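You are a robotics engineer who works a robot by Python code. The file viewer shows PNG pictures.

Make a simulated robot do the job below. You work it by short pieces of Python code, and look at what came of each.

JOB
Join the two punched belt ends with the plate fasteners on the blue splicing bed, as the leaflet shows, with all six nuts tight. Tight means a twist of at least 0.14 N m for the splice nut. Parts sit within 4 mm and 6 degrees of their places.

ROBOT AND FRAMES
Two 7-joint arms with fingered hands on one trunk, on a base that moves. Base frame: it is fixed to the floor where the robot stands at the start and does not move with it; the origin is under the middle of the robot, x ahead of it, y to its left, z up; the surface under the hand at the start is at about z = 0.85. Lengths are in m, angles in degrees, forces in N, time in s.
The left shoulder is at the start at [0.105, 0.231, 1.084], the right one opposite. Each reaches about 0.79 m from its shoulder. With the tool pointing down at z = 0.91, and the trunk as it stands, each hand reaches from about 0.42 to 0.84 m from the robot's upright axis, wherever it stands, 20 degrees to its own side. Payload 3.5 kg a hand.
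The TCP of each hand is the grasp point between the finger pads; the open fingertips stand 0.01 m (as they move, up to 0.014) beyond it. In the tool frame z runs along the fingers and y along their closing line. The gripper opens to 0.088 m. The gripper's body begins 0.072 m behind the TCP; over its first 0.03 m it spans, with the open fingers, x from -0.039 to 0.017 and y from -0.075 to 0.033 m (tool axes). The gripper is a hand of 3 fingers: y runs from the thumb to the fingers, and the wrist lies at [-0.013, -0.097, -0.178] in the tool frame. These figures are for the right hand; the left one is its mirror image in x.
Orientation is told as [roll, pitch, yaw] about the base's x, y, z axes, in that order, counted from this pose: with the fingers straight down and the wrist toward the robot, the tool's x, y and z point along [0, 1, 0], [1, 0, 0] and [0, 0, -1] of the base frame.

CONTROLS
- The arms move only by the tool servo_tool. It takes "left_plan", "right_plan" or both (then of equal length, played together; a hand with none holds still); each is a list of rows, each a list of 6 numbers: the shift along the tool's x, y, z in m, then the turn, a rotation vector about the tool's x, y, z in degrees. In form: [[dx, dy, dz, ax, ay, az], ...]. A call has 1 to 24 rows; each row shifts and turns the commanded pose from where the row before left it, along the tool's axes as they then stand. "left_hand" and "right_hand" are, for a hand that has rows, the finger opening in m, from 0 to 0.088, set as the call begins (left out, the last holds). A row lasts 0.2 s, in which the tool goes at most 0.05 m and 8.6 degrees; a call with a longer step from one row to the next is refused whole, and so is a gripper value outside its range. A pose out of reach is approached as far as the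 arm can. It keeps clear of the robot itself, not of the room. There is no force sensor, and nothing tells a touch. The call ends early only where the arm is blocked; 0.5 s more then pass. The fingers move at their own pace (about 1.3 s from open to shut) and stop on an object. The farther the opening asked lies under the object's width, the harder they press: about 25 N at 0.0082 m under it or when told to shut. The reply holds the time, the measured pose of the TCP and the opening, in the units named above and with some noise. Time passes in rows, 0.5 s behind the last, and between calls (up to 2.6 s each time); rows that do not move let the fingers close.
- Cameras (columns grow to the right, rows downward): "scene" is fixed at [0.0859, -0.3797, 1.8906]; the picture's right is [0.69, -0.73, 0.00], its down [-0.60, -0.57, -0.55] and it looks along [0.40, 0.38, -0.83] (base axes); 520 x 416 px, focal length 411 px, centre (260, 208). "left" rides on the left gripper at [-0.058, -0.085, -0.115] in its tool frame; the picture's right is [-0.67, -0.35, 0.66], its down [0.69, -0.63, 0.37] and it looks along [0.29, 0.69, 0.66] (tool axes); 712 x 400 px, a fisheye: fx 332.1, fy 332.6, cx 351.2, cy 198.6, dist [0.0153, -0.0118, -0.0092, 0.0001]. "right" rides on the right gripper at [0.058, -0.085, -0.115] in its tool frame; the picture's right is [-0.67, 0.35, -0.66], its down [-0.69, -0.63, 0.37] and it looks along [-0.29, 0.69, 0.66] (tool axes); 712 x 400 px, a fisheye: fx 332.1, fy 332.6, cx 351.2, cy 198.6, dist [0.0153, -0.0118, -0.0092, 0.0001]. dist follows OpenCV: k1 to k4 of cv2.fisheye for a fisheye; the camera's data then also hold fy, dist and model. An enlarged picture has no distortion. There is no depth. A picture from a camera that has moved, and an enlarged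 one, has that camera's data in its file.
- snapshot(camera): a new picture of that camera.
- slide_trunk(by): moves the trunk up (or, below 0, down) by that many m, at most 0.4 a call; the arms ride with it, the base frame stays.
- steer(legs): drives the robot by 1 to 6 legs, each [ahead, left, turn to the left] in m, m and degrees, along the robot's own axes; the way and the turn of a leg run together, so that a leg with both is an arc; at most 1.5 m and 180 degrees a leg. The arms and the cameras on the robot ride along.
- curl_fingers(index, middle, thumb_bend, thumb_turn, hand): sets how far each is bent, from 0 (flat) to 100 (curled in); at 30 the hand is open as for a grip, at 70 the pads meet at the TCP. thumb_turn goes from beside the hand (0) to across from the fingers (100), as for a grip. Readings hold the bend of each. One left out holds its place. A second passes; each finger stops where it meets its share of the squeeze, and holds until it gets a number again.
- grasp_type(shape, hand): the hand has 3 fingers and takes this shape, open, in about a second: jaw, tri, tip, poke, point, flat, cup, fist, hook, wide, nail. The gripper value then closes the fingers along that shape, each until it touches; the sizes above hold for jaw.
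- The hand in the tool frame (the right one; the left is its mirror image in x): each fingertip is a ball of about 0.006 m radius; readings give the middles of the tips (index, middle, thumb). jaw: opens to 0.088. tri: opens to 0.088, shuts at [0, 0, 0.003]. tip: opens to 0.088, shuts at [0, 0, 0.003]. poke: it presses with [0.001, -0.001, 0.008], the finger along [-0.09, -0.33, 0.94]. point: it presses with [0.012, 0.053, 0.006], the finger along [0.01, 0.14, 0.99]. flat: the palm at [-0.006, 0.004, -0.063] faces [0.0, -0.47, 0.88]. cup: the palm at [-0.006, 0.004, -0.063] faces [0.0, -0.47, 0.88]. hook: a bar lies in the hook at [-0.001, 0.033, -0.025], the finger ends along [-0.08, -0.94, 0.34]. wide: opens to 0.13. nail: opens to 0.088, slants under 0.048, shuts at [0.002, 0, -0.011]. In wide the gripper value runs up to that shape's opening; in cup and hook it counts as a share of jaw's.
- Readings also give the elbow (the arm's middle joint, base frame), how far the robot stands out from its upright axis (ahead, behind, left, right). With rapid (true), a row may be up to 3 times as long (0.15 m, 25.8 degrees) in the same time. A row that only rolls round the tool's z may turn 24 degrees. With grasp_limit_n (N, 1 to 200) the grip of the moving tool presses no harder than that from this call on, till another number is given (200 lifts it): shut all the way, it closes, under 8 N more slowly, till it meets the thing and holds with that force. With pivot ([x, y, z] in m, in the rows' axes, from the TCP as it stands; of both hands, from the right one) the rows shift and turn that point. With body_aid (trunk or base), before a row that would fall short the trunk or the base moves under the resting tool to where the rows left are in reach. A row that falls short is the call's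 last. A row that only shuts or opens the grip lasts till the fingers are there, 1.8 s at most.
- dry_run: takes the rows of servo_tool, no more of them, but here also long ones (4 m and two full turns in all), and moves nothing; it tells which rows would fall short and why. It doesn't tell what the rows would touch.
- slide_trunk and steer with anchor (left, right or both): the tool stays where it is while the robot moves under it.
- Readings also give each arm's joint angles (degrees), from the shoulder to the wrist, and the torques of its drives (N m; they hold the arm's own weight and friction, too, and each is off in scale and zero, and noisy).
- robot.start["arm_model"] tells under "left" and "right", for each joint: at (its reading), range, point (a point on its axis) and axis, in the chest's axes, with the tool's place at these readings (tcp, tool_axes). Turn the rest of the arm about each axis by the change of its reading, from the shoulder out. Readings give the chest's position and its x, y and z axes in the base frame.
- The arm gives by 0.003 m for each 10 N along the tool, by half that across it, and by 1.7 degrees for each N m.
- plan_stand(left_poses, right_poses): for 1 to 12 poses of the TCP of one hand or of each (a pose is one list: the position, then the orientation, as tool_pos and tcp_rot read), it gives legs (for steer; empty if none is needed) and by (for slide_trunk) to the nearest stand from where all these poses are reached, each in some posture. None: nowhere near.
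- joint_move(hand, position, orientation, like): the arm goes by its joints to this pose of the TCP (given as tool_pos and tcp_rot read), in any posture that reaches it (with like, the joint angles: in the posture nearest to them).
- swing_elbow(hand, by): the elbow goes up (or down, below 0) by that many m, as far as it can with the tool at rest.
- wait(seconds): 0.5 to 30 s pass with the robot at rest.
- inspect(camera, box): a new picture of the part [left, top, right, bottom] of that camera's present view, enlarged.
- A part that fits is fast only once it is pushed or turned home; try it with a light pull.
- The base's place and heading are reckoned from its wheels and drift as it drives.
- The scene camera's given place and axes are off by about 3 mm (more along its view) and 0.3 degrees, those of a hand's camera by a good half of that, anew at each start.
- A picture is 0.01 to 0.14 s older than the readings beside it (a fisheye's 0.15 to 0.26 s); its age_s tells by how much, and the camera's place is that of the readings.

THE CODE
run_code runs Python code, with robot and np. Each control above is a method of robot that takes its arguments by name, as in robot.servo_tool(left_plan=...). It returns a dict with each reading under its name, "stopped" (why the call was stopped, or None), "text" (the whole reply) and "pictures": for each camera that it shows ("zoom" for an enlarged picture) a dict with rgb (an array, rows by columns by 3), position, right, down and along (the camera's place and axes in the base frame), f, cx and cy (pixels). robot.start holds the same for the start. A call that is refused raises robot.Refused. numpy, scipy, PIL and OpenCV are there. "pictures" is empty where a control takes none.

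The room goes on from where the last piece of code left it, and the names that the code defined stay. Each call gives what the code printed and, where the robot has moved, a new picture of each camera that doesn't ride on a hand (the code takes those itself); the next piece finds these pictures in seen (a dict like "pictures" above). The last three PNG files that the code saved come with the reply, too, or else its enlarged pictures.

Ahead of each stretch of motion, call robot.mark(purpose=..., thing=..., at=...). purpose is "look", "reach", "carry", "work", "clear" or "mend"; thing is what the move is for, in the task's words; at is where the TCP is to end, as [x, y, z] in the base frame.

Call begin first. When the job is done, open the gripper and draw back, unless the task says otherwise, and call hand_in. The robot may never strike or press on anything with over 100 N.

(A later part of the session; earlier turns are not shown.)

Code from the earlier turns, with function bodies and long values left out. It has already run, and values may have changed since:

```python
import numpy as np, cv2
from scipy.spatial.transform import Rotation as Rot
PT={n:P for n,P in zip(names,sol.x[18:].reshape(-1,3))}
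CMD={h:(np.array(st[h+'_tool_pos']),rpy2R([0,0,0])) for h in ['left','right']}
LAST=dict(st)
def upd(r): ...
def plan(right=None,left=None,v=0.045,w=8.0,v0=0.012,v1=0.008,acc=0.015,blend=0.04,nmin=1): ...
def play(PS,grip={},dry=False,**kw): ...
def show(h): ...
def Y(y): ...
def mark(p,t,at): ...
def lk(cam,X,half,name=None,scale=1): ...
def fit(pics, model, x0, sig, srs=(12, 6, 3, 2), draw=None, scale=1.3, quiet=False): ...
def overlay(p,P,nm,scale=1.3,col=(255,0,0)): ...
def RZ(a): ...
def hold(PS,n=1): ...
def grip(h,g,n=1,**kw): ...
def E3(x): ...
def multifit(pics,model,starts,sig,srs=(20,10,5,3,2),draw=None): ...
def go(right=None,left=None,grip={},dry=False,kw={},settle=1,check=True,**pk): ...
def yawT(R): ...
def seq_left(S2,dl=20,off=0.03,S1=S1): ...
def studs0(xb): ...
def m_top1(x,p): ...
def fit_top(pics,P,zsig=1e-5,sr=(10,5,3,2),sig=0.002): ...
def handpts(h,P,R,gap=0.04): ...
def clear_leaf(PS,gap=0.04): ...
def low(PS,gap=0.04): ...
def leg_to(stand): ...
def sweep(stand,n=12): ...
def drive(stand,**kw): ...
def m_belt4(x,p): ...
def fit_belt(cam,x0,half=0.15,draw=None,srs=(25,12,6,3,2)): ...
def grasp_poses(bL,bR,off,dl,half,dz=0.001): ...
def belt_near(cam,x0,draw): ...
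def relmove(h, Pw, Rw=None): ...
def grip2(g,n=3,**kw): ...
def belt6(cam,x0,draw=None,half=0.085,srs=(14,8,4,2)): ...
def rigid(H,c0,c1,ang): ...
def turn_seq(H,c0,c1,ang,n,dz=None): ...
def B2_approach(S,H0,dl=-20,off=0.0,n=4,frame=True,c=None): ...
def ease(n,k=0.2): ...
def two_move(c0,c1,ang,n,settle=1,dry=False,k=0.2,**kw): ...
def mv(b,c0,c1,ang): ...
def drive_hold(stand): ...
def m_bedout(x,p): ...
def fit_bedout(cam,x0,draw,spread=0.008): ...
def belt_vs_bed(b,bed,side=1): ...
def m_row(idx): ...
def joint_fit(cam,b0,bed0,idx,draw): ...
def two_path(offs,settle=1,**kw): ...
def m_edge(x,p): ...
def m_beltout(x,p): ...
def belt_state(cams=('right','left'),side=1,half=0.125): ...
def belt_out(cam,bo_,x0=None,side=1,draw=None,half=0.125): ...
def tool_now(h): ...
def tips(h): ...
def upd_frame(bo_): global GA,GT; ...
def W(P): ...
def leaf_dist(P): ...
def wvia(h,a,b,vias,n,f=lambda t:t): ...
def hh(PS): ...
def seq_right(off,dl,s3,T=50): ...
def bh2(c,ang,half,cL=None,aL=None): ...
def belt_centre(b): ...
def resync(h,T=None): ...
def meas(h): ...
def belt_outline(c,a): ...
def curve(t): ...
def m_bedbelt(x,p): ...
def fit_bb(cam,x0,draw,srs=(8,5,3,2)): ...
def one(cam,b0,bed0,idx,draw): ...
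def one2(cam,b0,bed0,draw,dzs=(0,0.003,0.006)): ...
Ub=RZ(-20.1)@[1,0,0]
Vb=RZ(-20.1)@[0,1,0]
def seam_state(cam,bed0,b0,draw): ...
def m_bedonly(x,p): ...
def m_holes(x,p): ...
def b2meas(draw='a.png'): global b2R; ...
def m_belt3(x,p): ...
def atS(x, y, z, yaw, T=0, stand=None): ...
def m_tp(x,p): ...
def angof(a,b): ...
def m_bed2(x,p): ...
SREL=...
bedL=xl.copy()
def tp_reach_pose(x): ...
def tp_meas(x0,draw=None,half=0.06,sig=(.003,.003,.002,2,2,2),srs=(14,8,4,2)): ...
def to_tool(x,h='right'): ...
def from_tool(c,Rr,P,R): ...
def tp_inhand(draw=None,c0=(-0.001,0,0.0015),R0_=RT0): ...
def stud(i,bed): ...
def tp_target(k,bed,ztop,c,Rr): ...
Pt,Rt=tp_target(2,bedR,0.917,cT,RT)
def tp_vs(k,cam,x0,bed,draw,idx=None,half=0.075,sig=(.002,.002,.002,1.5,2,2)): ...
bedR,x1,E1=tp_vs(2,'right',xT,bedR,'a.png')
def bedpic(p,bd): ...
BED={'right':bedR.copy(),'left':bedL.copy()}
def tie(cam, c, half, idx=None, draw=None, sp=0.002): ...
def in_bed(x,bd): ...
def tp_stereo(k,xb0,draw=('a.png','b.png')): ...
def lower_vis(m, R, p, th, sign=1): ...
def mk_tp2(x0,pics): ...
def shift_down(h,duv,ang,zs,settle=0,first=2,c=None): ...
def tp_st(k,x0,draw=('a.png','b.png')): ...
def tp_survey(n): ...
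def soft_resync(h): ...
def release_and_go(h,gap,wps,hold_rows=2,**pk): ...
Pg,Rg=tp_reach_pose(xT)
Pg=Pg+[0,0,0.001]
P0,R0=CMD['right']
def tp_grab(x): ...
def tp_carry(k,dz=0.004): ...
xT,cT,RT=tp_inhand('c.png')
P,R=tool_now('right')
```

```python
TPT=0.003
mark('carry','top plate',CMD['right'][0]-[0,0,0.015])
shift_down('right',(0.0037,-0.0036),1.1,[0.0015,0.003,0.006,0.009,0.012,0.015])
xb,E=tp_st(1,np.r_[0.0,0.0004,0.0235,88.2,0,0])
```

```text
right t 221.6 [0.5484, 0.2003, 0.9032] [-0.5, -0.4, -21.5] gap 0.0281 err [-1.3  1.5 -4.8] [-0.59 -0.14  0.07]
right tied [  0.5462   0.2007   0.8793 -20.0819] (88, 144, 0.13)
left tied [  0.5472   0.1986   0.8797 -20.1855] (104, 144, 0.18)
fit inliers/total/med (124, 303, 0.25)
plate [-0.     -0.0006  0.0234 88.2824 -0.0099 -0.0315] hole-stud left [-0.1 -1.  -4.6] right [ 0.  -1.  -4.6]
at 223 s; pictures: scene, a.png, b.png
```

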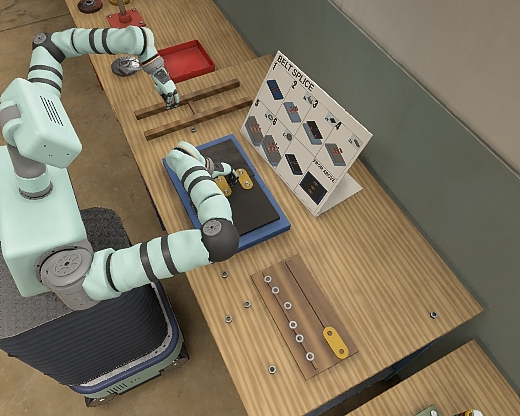

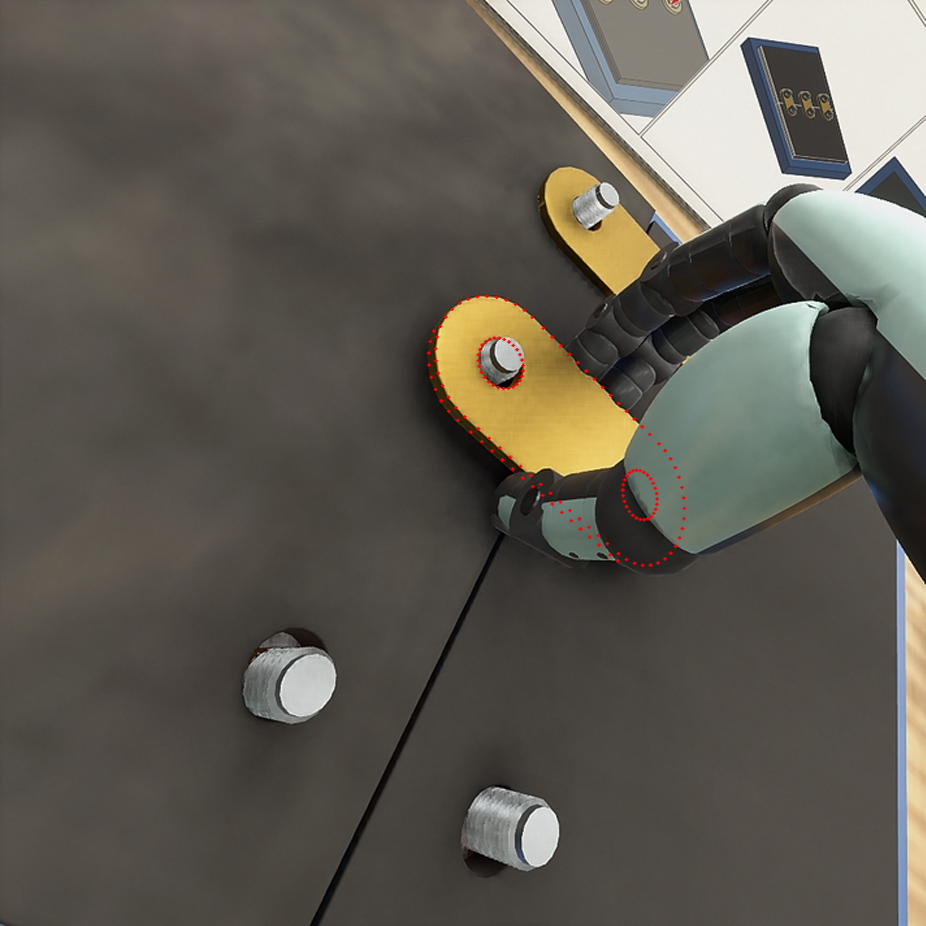

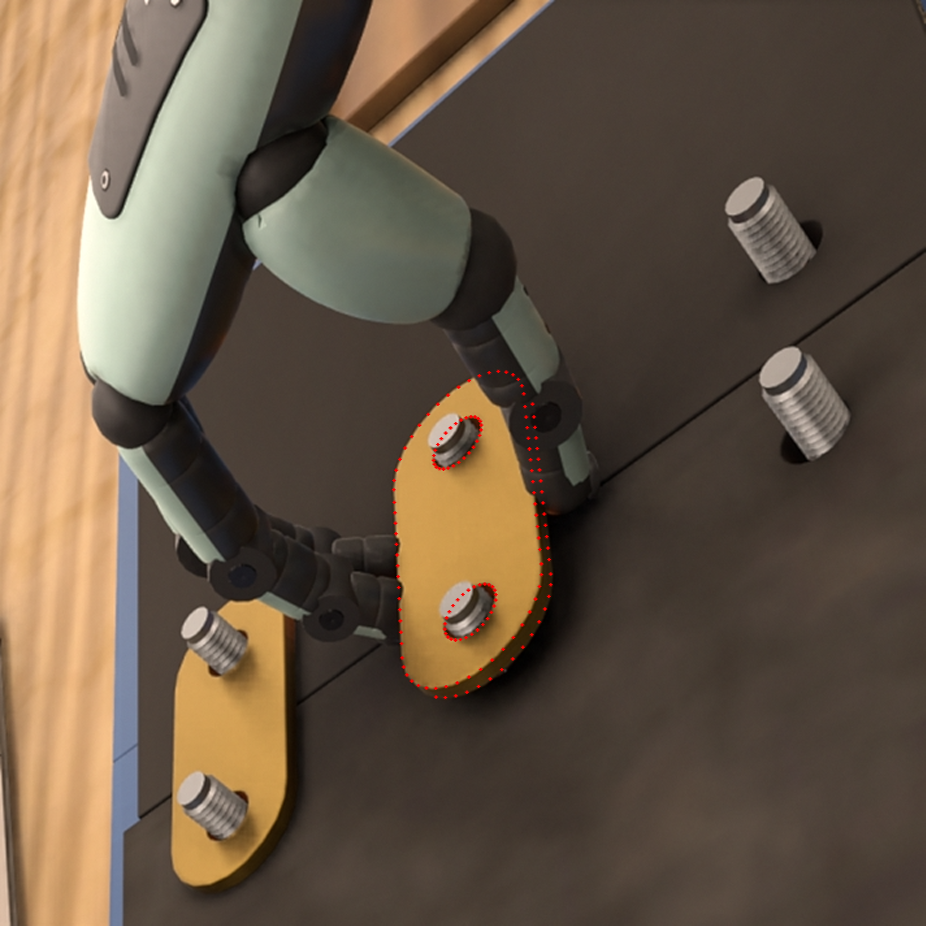

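```python
def full_resync(h): CMD[h]=tool_now(h)
full_resync('right')
xT=tp_survey(3); Pg,Rg=tp_reach_pose(xT); Pg=Pg+Vb*0.0015
P0,R0=CMD['right']; R1=Y(yawT(R0)[0])
mark('reach','top plate',Pg)
release_and_go('right',0.046,[(P0+[0,0,0.05],R1),(Pg+[0,0,0.075],Rg),(Pg,Rg)],v=0.047,v0=0.012,v1=0.004,acc=0.011,blend=0.035)
xT,p=tp_meas(xT,'a.png',sig=(.003,.003,.001,2,1,1),srs=(14,8,4,2))
pl=lk('left',stud(1,bedL)-Vb*0.025,0.11,'b.png')
```

```text
19 rows: ['every row is in reach']
right t 231.0 [0.421, -0.3254, 0.8709] [0.1, -0.2, -17.6] gap 0.0442 err [-0.3 -1.2 -0.8] [ 0.19 -0.39  0.03]
fit inliers/total/med (55, 124, 0.23)
plate [ 0.4198 -0.3267  0.8716 72.2499 -0.7487  0.1817] tips in plate frame [[7.0, -28.7, -4.4], [-7.8, -29.0, -3.7], [1.6, 30.1, -2.7]]
at 232 s; pictures: scene, a.png, b.png
```

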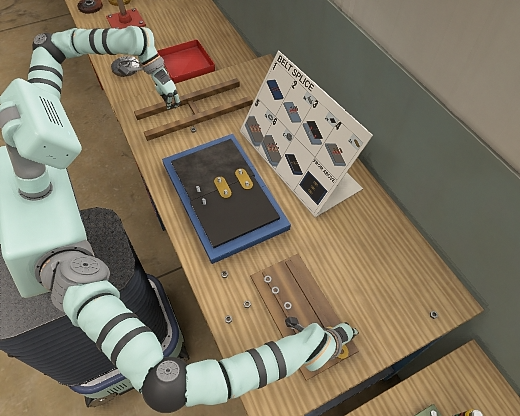

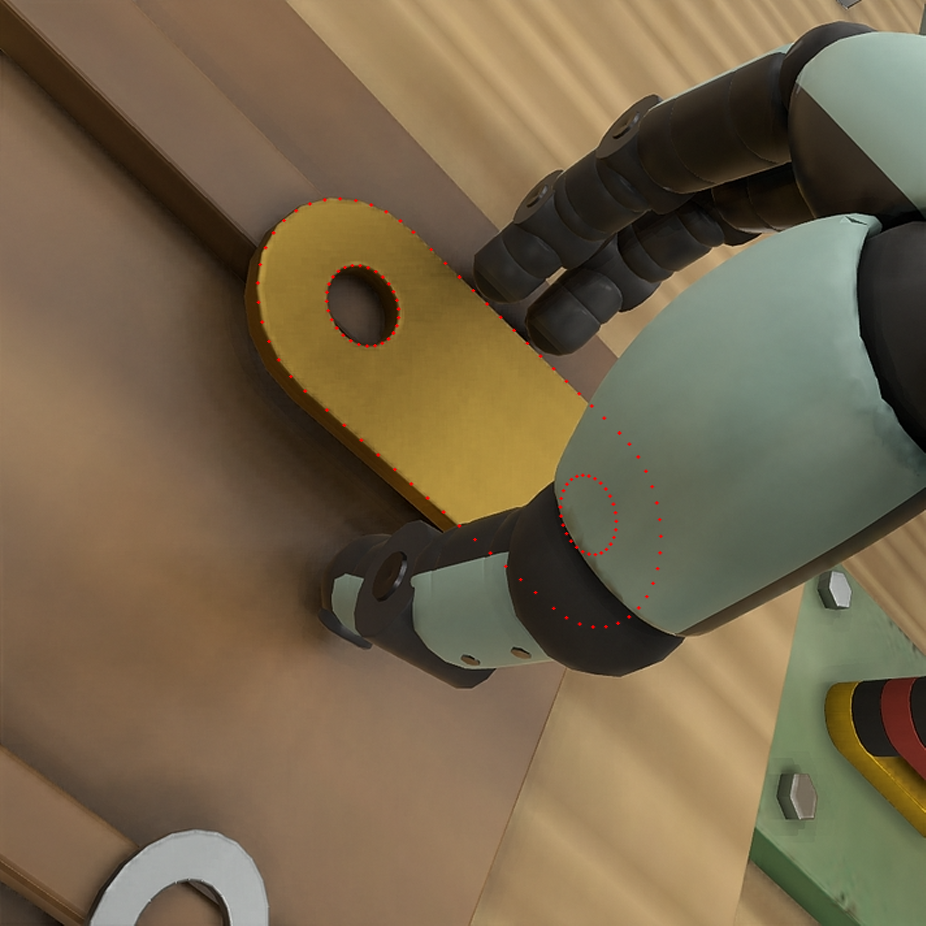

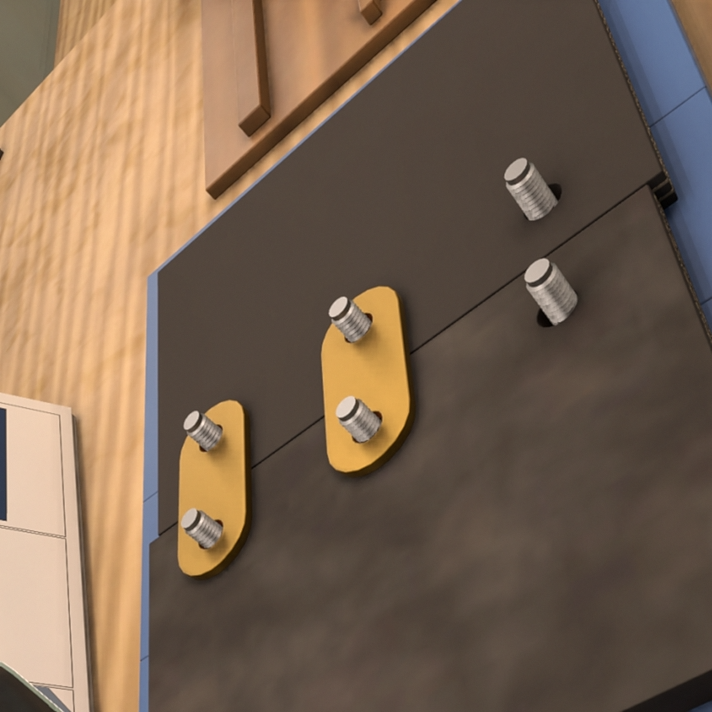

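```python
grip('right',0.0,n=1,grasp_limit_n=9)
xT,cT,RT=tp_inhand('c.png')
assert LAST['right_finger_gap']>0.025
Pt,Rt=tp_target(0,BED['right'],0.918,cT,RT)
P0,R0=CMD['right']
mark('carry','top plate',Pt)
go(right=[(P0+[0,0,0.075],R0),(Pt+[0,0,0.035]-Vb*0.01,Rt),(Pt,Rt)],v=0.042,v0=0.005,v1=0.004,acc=0.008,blend=0.04,settle=0)
def tp_st(k,x0,draw=('a.png','b.png')):
    c=(SREL[k]+SREL[k+3])/2
    ps=[tie('right',c+[-0.02 if k else 0.025,0.015,0],0.075),tie('left',c*[0.5,1,1],0.09)]
    m=mk_tp2(x0,ps); res=[]
    for dx,dy,dz in [(0,0,0),(0.0015,0,0),(-0.0015,0,0),(0,0.0015,0),(0,-0.0015,0),(0,0,0.0015),(0,0,-0.0015),(0,0,0.003),(0,0,-0.003)]:
        x,q=fit(ps,m,np.array(x0)+[dx,dy,dz,0,0,0],[.002,.002,.002,1.5,2,2],srs=(8,4,2),quiet=True); res.append((q[0],x))
    x,q=fit(ps,m,max(res,key=lambda t:t[0])[1],[.002,.002,.002,1.5,2,2],srs=(3,2,2),draw=draw)
    E=[x[:3]+E3(x)@[s*0.025,0,0]-SREL[i] for s,i in ((1,k),(-1,k+3))]
    print('plate',x,'hole-stud left',(E[0]*1000).round(1),'right',(E[1]*1000).round(1)); return x,E
P,R=tool_now('right'); xb,E=tp_st(0,in_bed(from_tool(cT,RT,P,R),BED['right']))
```

```text
right t 235.7 [0.4214, -0.3261, 0.8708] [0.1, -0.2, -17.6] gap 0.0243 err [ 0.8 -1.5 -2.8] [ 0.32 -0.38 -0.02]
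[62.0, 61.0, 61.0, 100.0] [[0.0052, 0.0161, 0.0025], [-0.009, 0.0167, 0.0021], [0.0006, -0.0106, 0.0006]]
fit inliers/total/med (10, 124, 0.24)
plate [ 0.4205 -0.3269  0.868  72.4665  7.0169  0.5033] in tool [-1.7 -0.7  1.7] tips [[7.6, -17.1, 3.4], [-6.6, -17.7, 3.6], [3.0, 9.6, 1.7]]
Traceback (most recent call last):
  File "code123", line 3, in <module>
    assert LAST['right_finger_gap']>0.025
           ^^^^^^^^^^^^^^^^^^^^^^^^^^^^^^
AssertionError
at 238 s; pictures: scene, c.png
```

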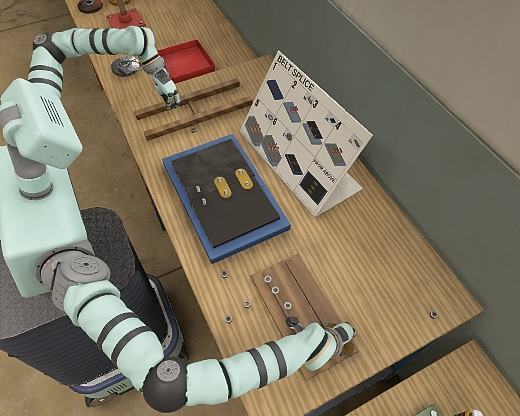

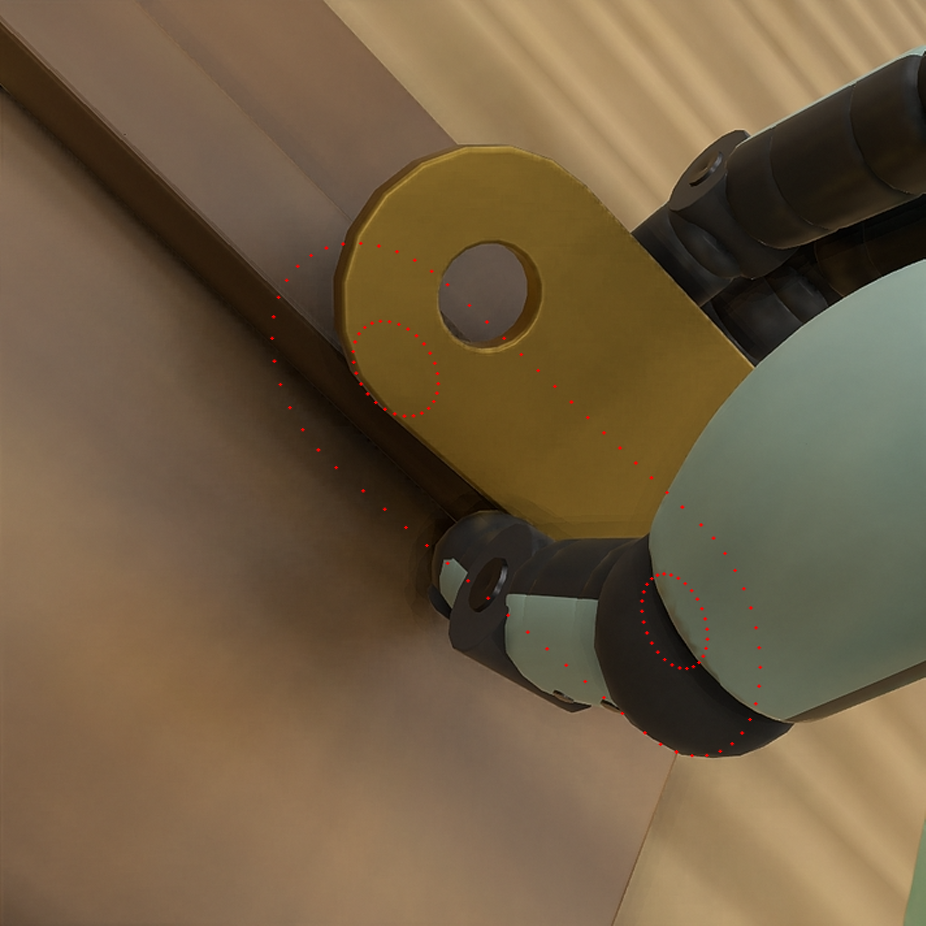

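```python
P,R=tool_now('right'); p=lk('right',P+R@[0.01,0,-0.005],0.05)
x0=np.r_[0.4198,-0.3267,0.8716,72.25,0,0]
res=[]
for roll in (-15,-25,-35,-45):
    for dz in (0.004,0.008,0.012):
        for du in (-0.002,0.002,0.005):
            s=x0+np.r_[Ub*du+[0,0,dz],0,roll,0]
            try: x,q=fit([p],m_tp,s,[.003,.003,.003,3,8,4],srs=(30,16,8,4,2),quiet=True); res.append((q[0],x))
            except Exception as e: pass
res.sort(key=lambda t:-t[0])
for r_ in res[:4]: print(r_)
x=res[0][1]; overlay(p,m_tp(x,p)[0],'a.png')
r=upd(robot.dry_run(right_plan=[[0]*6])) if False else None
print('in tool',(R.T@(x[:3]-P)*1000).round(1),'rel to rail pose',(RZ(20)@(x[:3]-x0[:3])*1000).round(1))
pl=lk('left',x[:3],0.07,'b.png'); ps_=lk('scene',PT['T3a'],0.09,'c.png')
```

```text
(35, array([  0.4205,  -0.3253,   0.8836,  64.6885, -56.7407,  -0.8879]))
(32, array([  0.4203,  -0.3251,   0.8839,  63.8819, -57.3636,   0.3303]))
(32, array([  0.4202,  -0.325 ,   0.8842,  64.0628, -57.2542,   0.1641]))
(31, array([  0.4205,  -0.3252,   0.8837,  64.4255, -57.1331,  -0.4913]))
in tool [  0.   -0.6 -12.5] rel to rail pose [ 0.1  1.6 12. ]
Traceback (most recent call last):
  File "code124", line 15, in <module>
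    pl=lk('left',x[:3],0.07,'b.png'); ps_=lk('scene',PT['T3a'],0.09,'c.png')
  File "code15", line 71, in lk
    z=look(cam,X,half,snap(cam),name,scale); q=cpic(cam,z); q['raw']={k:v for k,v in z.items() if k!='rgb'}; q['cam']=cam; return q
  File "code7", line 9, in look
    return zoom(cam,box,name,scale)
  File "code2", line 3, in zoom
    r=robot.inspect(camera=cam,box=box); z=r['pictures']['zoom']
Refused: -10 is not a number from 0 to 400
at 242 s; pictures: a.png
```

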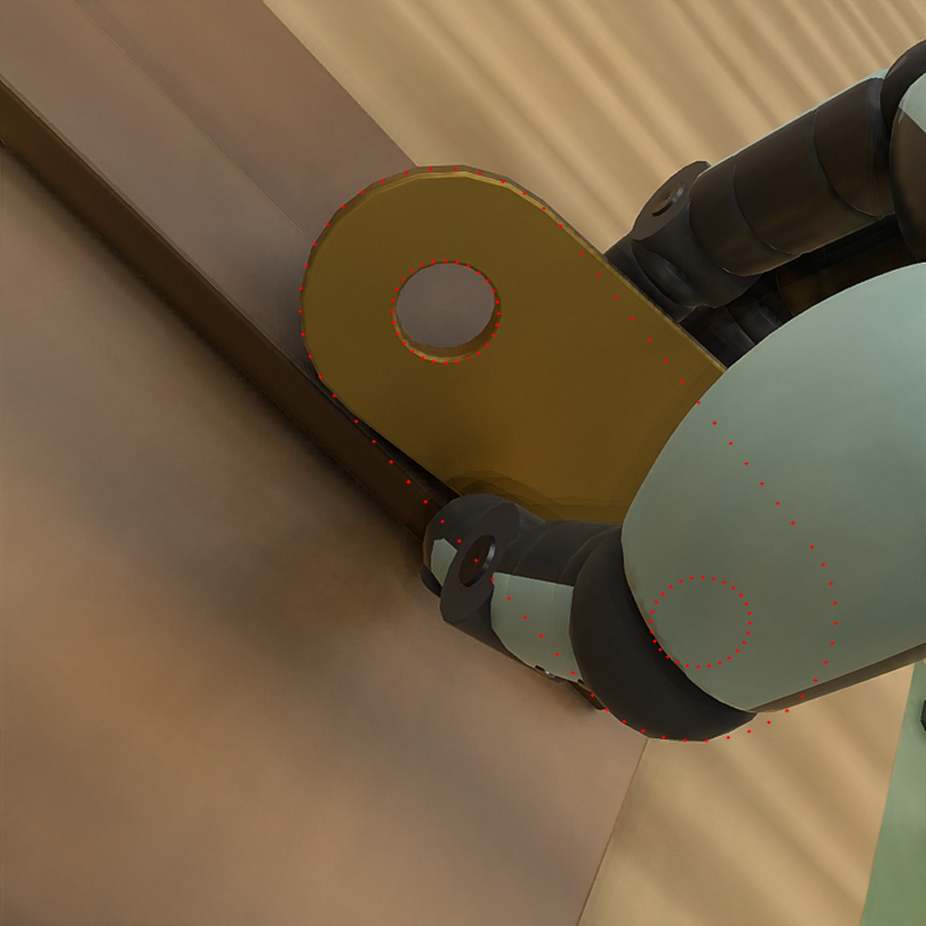

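```python
mark('mend','top plate',CMD['right'][0])
grip('right',0.046,n=3)
P,R=tool_now('right'); p=lk('right',P+R@[0.01,0,0],0.06,'a.png')
ps_=lk('scene',PT['T3a'],0.09,'c.png')
```

```text
right t 243.8 [0.42, -0.3256, 0.8711] [0.1, -0.2, -17.6] gap 0.0452 err [-0.8 -0.4 -2.2] [ 0.23 -0.33  0.1 ]
[49.0, 49.0, 50.0, 100.0] [[0.0054, 0.0287, 0.0042], [-0.0101, 0.0291, 0.0029], [0.0004, -0.0307, 0.0019]]
at 244 s; pictures: scene, a.png, c.png
```

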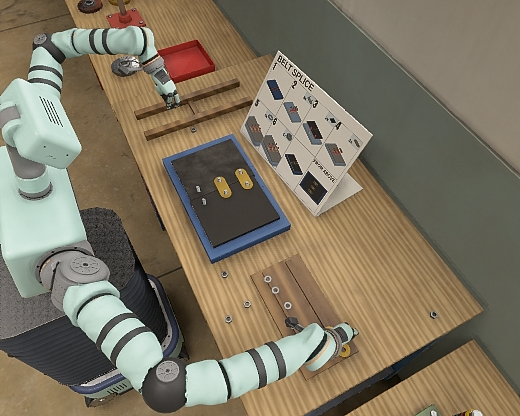

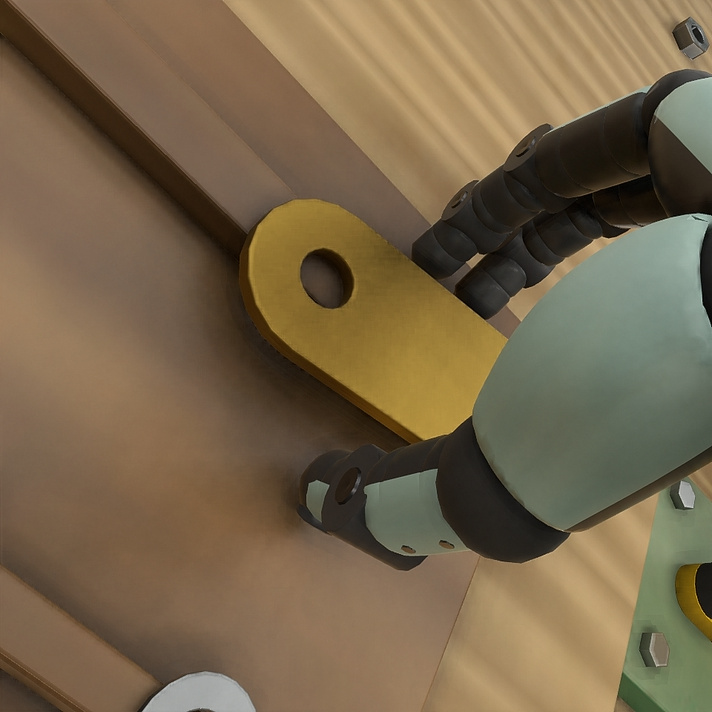

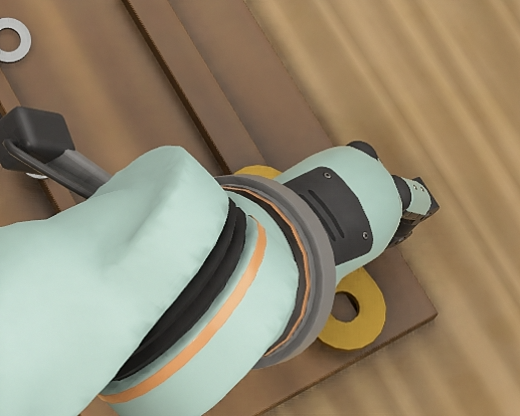

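```python
P,R=tool_now('right'); p=lk('right',P+R@[0.01,0,0],0.06)
res=[]
m=None
for da in (0,5,10):
    for du in (0,0.003,0.006):
        for dv in (-0.006,-0.003,0):
            s=x0+np.r_[Ub*du+Vb*dv+[0,0,-0.0005],da,0,0]; m=mk_tp2(s,[p])
            try: x,q=fit([p],m,s,[.003,.003,.002,4,3,2],srs=(16,8,4,2),quiet=True); res.append((q[0],x))
            except Exception as e: pass
res.sort(key=lambda t:-t[0])
for r_ in res[:4]: print(r_)
xT=res[0][1]; overlay(p,mk_tp2(xT,[p])(xT,p)[0],'a.png')
print('rel',(RZ(20)@(xT[:3]-x0[:3])*1000).round(1),'tips',((tips('right')-xT[:3])@E3(xT)*1000).round(1).tolist())
```

```text
(61, array([ 0.4231, -0.3264,  0.8694, 79.2993, -0.896 ,  0.048 ]))
(59, array([ 0.4231, -0.3264,  0.8695, 79.3107, -0.7841,  0.05  ]))
(58, array([ 0.4228, -0.3262,  0.8698, 79.338 , -0.5586, -0.0177]))
(58, array([ 0.4234, -0.3266,  0.8689, 79.6358, -1.2348, -0.407 ]))
rel [ 3.   1.4 -2.2] tips [[3.3, -25.8, -3.5], [-12.1, -24.3, -2.2], [5.4, 33.8, -0.5]]
at 248 s; pictures: a.png
```

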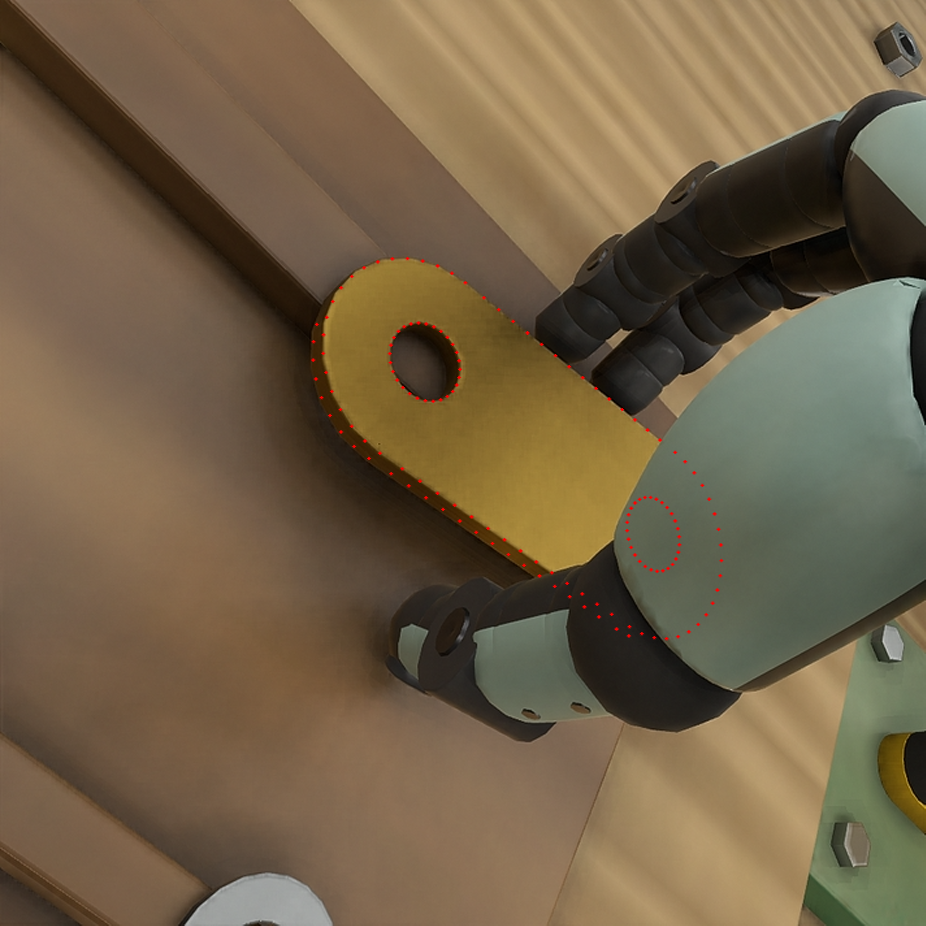

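```python
def tool_avg(h,n=4):
    L=[tool_now(h) for _ in range(n)]; return np.mean([l[0] for l in L],0),Rot.from_matrix([l[1] for l in L]).mean().as_matrix(),np.std([l[0] for l in L],0)
P,R,sd=tool_avg('right',6); print('sd',sd*1000)
X=[]
for i in range(4):
    p=lk('right',P+R@[0.01,0,0],0.06); x,q=fit([p],mk_tp2(xT,[p]),xT,[.003,.003,.003,4,0.3,0.3],srs=(10,6,3,2),quiet=True); X.append(x); print(x,q)
xT=np.mean(X,0); t=(P+np.array(LAST['right_fingertips'])@R.T-xT[:3])@E3(xT); print((t*1000).round(1))
```

```text
sd [0.004  0.0028 0.0022]
[ 0.4233 -0.3265  0.8692 79.3644 -1.0083 -0.0499] (58, 149, 0.17)
[ 0.4231 -0.3264  0.8695 79.3104 -0.8185  0.0487] (60, 149, 0.17)
[ 0.423  -0.3264  0.8695 79.3568 -0.8435  0.006 ] (59, 149, 0.18)
[ 0.4231 -0.3264  0.8694 79.2995 -0.8478  0.0626] (58, 149, 0.16)
[[  3.3 -25.8  -3.5]
 [-12.2 -24.3  -2.2]
 [  5.4  33.8  -0.5]]
at 252 s; pictures: 828_zoom.png, 830_zoom.png, 832_zoom.png
```

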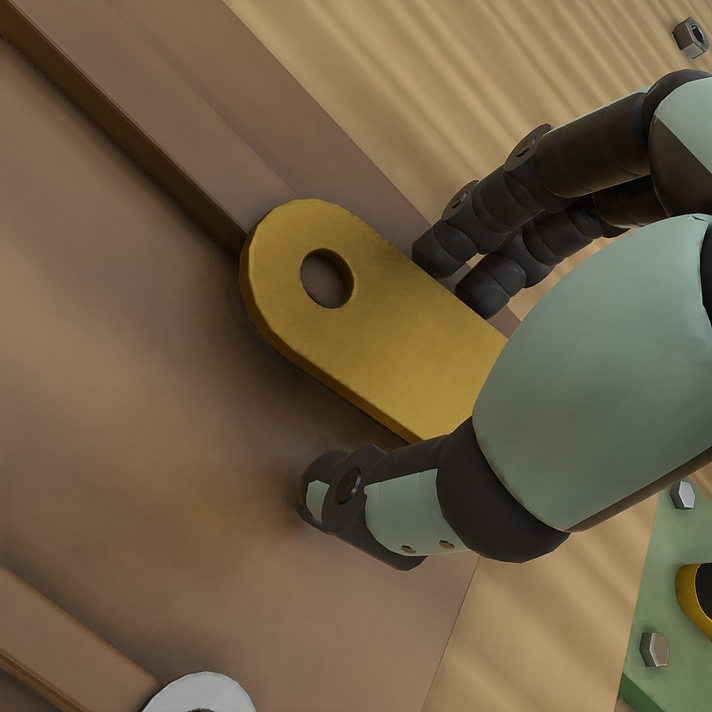

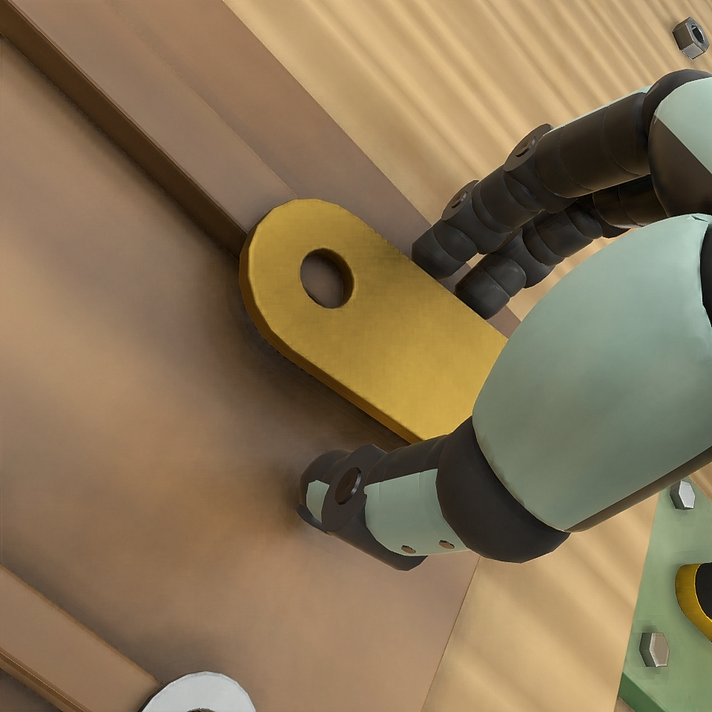

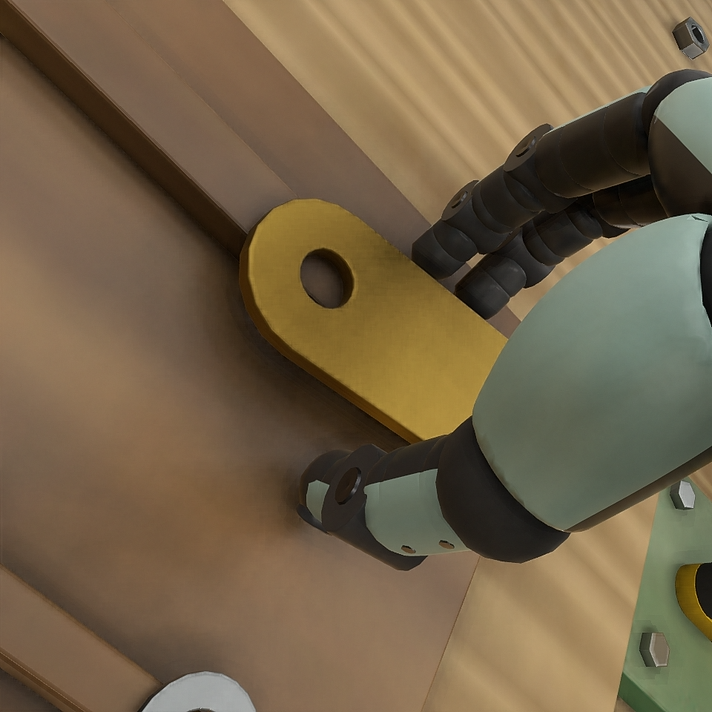

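```python
def tp_grab(x,zt=-0.0005,force=8):
    P,R=tool_now('right'); m=(P+R@[-0.001,0,0.003]-x[:3])@RZ(x[3])
    d=RZ(x[3])@(np.array([0.0003,0,zt])-m); da=(x[3]-90-yawT(R)[0]); print('shift',(d*1000).round(1),da)
    P0,R0=CMD['right']
    play({'right':[(P0+d*0.6,RZ(da*0.6)@R0),(P0+d,RZ(da)@R0)]})
    x,p=tp_meas(x,None,sig=(.003,.003,.002,2,0.5,0.5))
    P,R=tool_now('right'); m=(P+R@[-0.001,0,0.003]-x[:3])@RZ(x[3]); print('centre',(m*1000).round(1))
    assert -0.002<m[2]<0.0015
    grip('right',0.0,n=1,grasp_limit_n=force)
mark('mend','top plate',xT[:3])
tp_grab(xT)
xT,cT,RT=tp_inhand('c.png',c0=(-0.001,0,0.0025))
```

```text
shift [ 3.4 -0.7  1.5] 6.882878915353018
fit inliers/total/med (56, 124, 0.13)
plate [ 0.4232 -0.3274  0.8707 79.9662 -1.5833 -0.7515] tips in plate frame [[6.4, -30.2, -0.4], [-9.1, -30.3, 1.1], [2.3, 29.3, 3.0]]
centre [ 0.4 -1.3  1.4]
right t 254.5 [0.4236, -0.3266, 0.8737] [0.0, -0.3, -10.8] gap 0.0302 err [ 0.4 -1.6  1. ] [ 0.03 -0.59 -0.14]
[58.0, 57.0, 56.0, 100.0] [[0.0045, 0.0192, 0.0029], [-0.01, 0.0202, 0.0031], [-0.0004, -0.0235, 0.0019]]
fit inliers/total/med (57, 124, 0.17)
plate [ 0.4231 -0.3276  0.8713 79.7117 -1.4698  0.0962] in tool [-1.4 -1.3  3.8] tips [[5.7, -20.6, 0.7], [-8.8, -21.4, 0.4], [1.3, 22.2, 2.3]]
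at 257 s; pictures: scene, c.png
```

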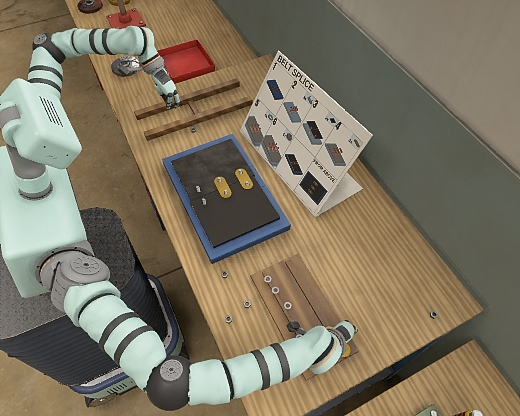

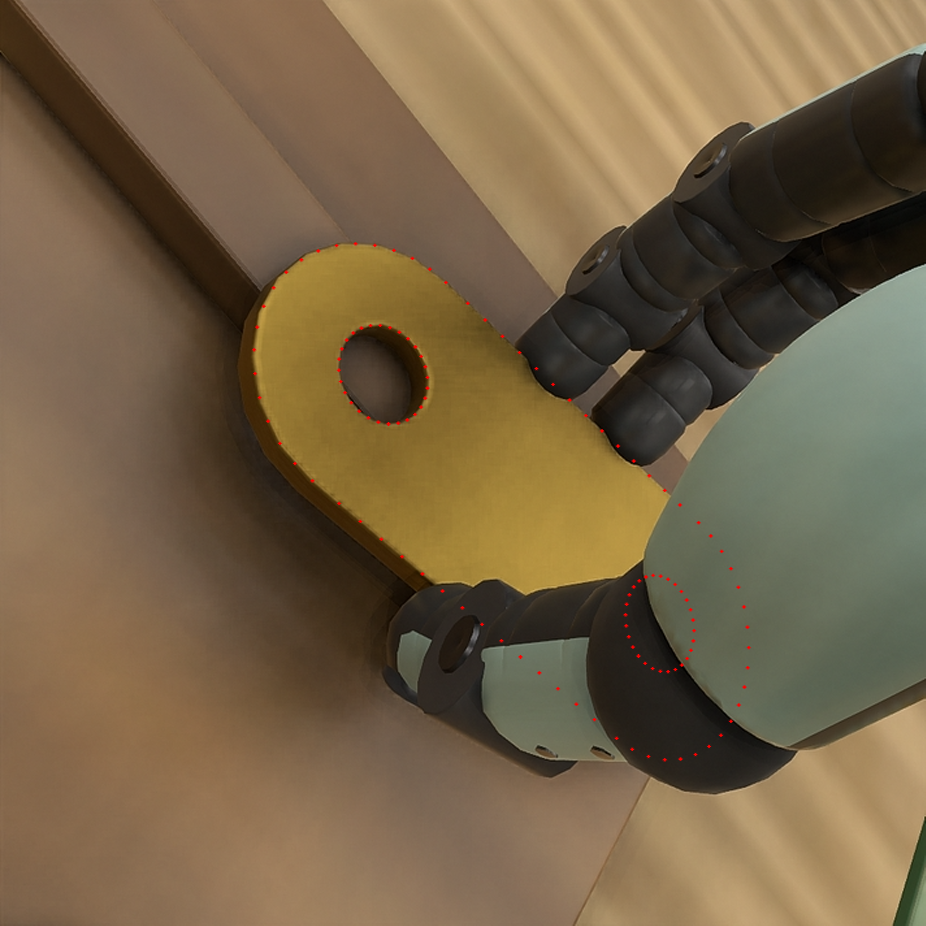

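```python
P0,R0=CMD['right']
mark('carry','top plate',P0+[0,0,0.015])
go(right=[(P0+[0,0,0.015],R0)],v=0.01,v0=0.004,acc=0.005,settle=0)
xT,cT,RT=tp_inhand('c.png',cT,RT)
```

```text
right t 257.5 [0.4241, -0.3265, 0.8891] [0.0, -0.3, -10.9] gap 0.0236 err [-0.6  0.3 -0. ] [ 0.05 -0.52 -0.14]
fit inliers/total/med (9, 124, 0.3)
plate [ 0.4225 -0.323   0.8836 79.3731  5.3684 -2.6991] in tool [ 1.3 -1.6  5.5] tips [[3.9, -17.3, 4.3], [-11.3, -18.2, 5.4], [-1.5, 17.6, 2.2]]
at 260 s; pictures: scene, c.png
```

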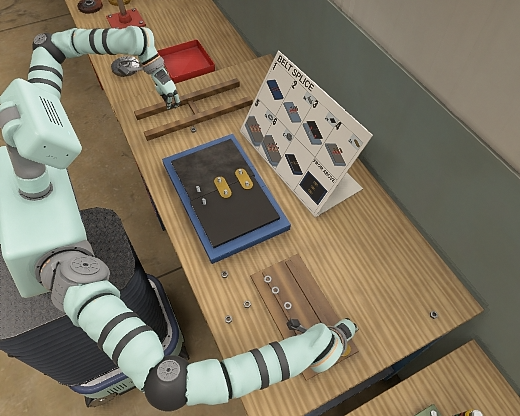

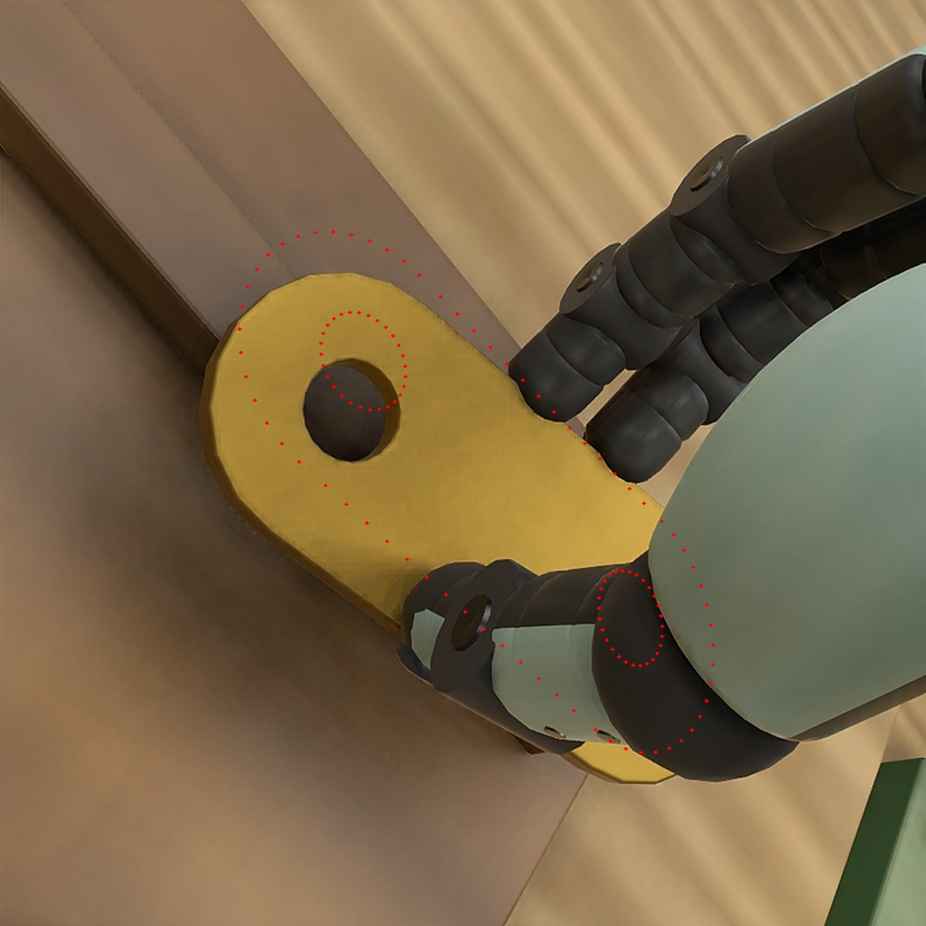

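```python
P,R=tool_now('right'); p=lk('right',P+R@[0.005,0,0.01],0.06)
def tp_search(p,c,yaws,rolls,dzs,dus,dvs=(0,),n=3):
    res=[]
    for ya in yaws:
      for roll in rolls:
        for dz in dzs:
          for du in dus:
            for dv in dvs:
                s=np.r_[c+Ub*du+Vb*dv+[0,0,dz],ya,roll,0]
                try: x,q=fit([p],mk_tp2(s,[p]),s,[.003,.003,.003,4,6,3],srs=(24,12,6,3,2),quiet=True); res.append((q[0],x))
                except Exception as e: pass
    res.sort(key=lambda t:-t[0])
    for r_ in res[:n]: print(r_)
    return res[0][1]
xT=tp_search(p,np.array([0.4231,-0.3276,0.8711]),[79],[0,-12,-25],[0,0.004,0.008],[-0.004,0,0.004])
overlay(p,mk_tp2(xT,[p])(xT,p)[0],'a.png')
ps_=lk('scene',PT['T3a'],0.09,'c.png')
```

```text
(49, array([  0.4201,  -0.3258,   0.8798,  84.2182, -13.2495,  -0.8117]))
(49, array([  0.4201,  -0.3259,   0.8797,  84.0574, -13.4005,  -0.6966]))
(48, array([  0.42  ,  -0.3258,   0.8798,  84.0976, -13.095 ,  -0.701 ]))
at 264 s; pictures: a.png, c.png
```

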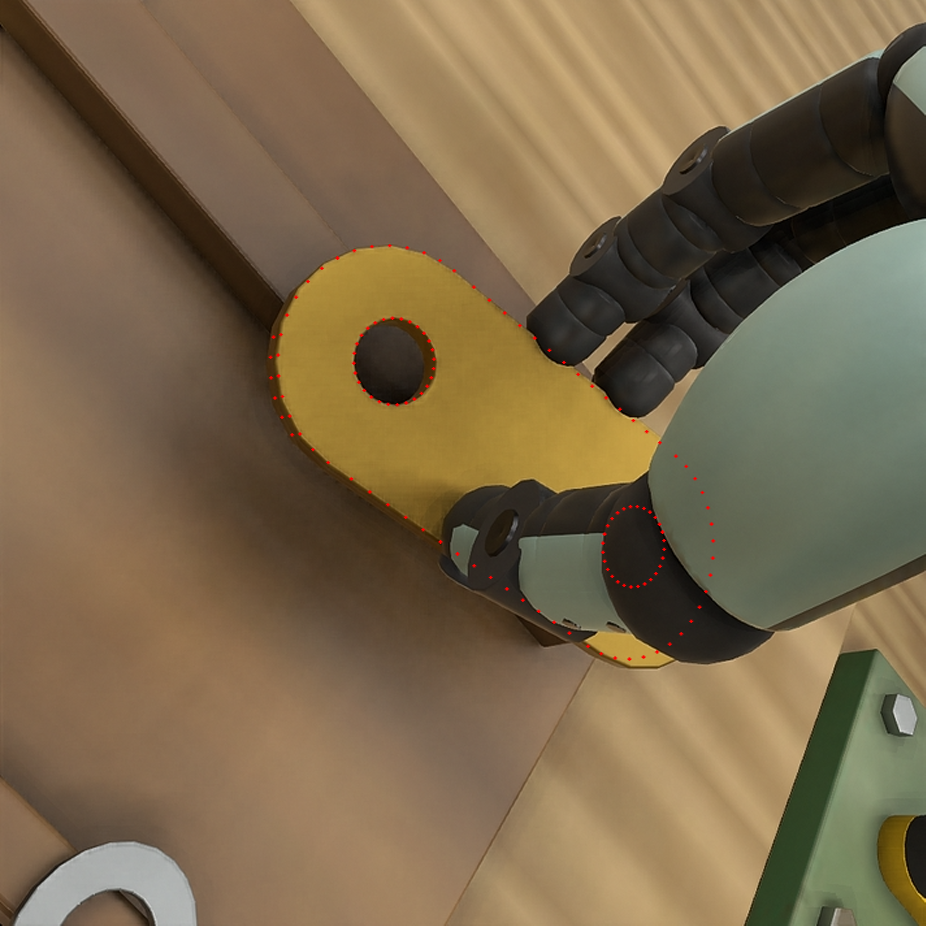

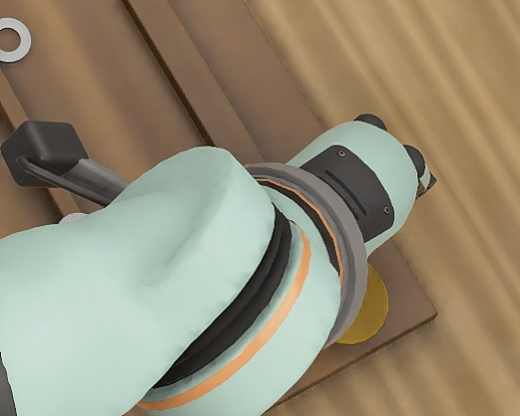

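```python
P0,R0=CMD['right']; d=Ub*0.0035-[0,0,0.0078]
mark('mend','top plate',P0+d)
play({'right':[(P0+d*a,RZ(-9*a)@R0) for a in (0.3,0.65,0.9,1)]})
grip('right',0.046,n=2)
P,R=tool_now('right'); p=lk('right',P+R@[0.005,0,0.01],0.06)
xT=tp_search(p,np.array([0.4231,-0.3276,0.8711]),[70,76],[0],[0],[-0.004,0,0.004],[-0.003,0.002])
overlay(p,mk_tp2(xT,[p])(xT,p)[0],'a.png'); print('in tool',(R.T@(xT[:3]-P)*1000).round(1))
```

```text
right t 266.5 [0.4262, -0.3274, 0.8828] [0.0, 0.1, -19.9] gap 0.0453 err [ 0.2 -0.7  0.5] [ 0.1  -0.09 -0.08]
[49.0, 49.0, 50.0, 100.0] [[0.0053, 0.029, 0.0028], [-0.0097, 0.0287, 0.0026], [-0.0007, -0.0299, 0.0022]]
(67, array([ 0.4221, -0.3262,  0.8702, 72.6714, -0.3712,  0.0062]))
(66, array([ 0.422 , -0.3261,  0.8702, 72.6406, -0.3974, -0.0105]))
(66, array([ 0.4221, -0.3261,  0.8702, 72.6814, -0.2964, -0.0456]))
in tool [-1.5 -5.5 11.6]
at 267 s; pictures: scene, a.png
```

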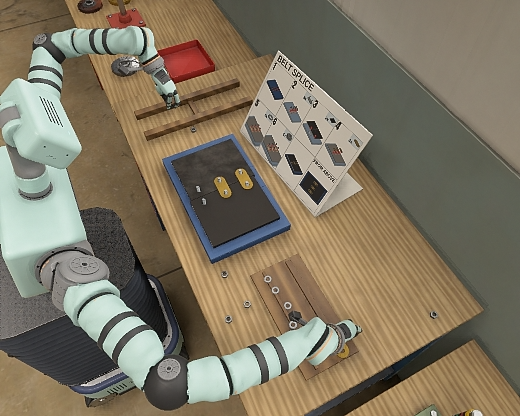

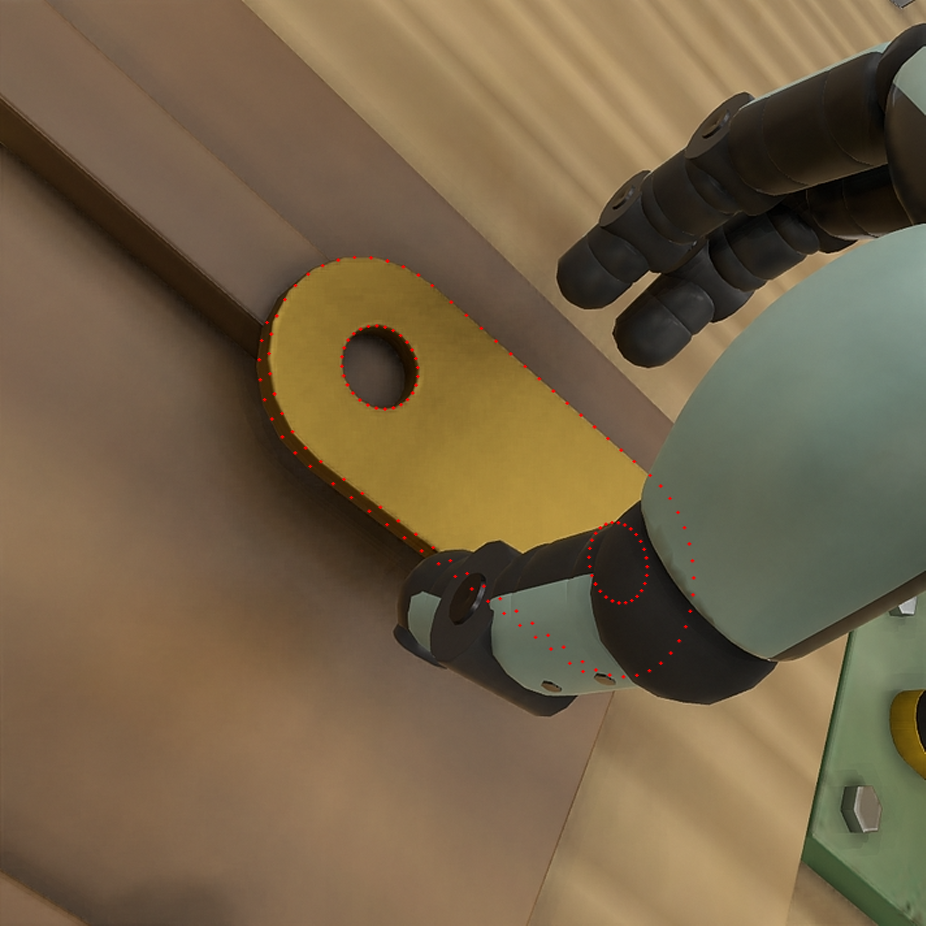

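```python
def tp_align(x,want=(-0.0013,-0.0005,0.0016)):
    P,R=tool_now('right'); da=x[3]-90-yawT(R)[0]; d=x[:3]-(P+RZ(da)@R@np.array(want)); print('shift',(d*1000).round(1),round(da,1))
    P0,R0=CMD['right']; n=max(1,int(np.ceil(np.linalg.norm(d)/0.004)))
    play({'right':[(P0+d*np.array([min(1,2*a),min(1,2*a),a]),RZ(da*min(1,2*a))@R0) for a in np.linspace(0,1,n+1)[1:]]})
def tp_check(x,draw=None):
    P,R=tool_now('right'); p=lk('right',P+R@[0.01,0,0],0.05)
    x,q=multifit([p],mk_tp2(x,[p]),[x+[0,0,dz,0,0,0] for dz in (-0.0015,0,0.0015)],[.003,.003,.003,2,0.5,0.5],srs=(16,8,4,2),draw=[draw])
    c=R.T@(x[:3]-P); print(x,'in tool',(c*1000).round(1)); return x,c
mark('mend','top plate',xT[:3])
tp_align(xT); xT,c=tp_check(xT,'a.png')
```

```text
shift [ -4.8   1.6 -10. ] 2.5
fit inliers/total/med (49, 149, 0.2)
[ 0.4223 -0.3268  0.8699 72.196  -0.5725  0.4569] in tool [-2.1 -1.1  2. ]
at 268 s; pictures: scene, a.png
```

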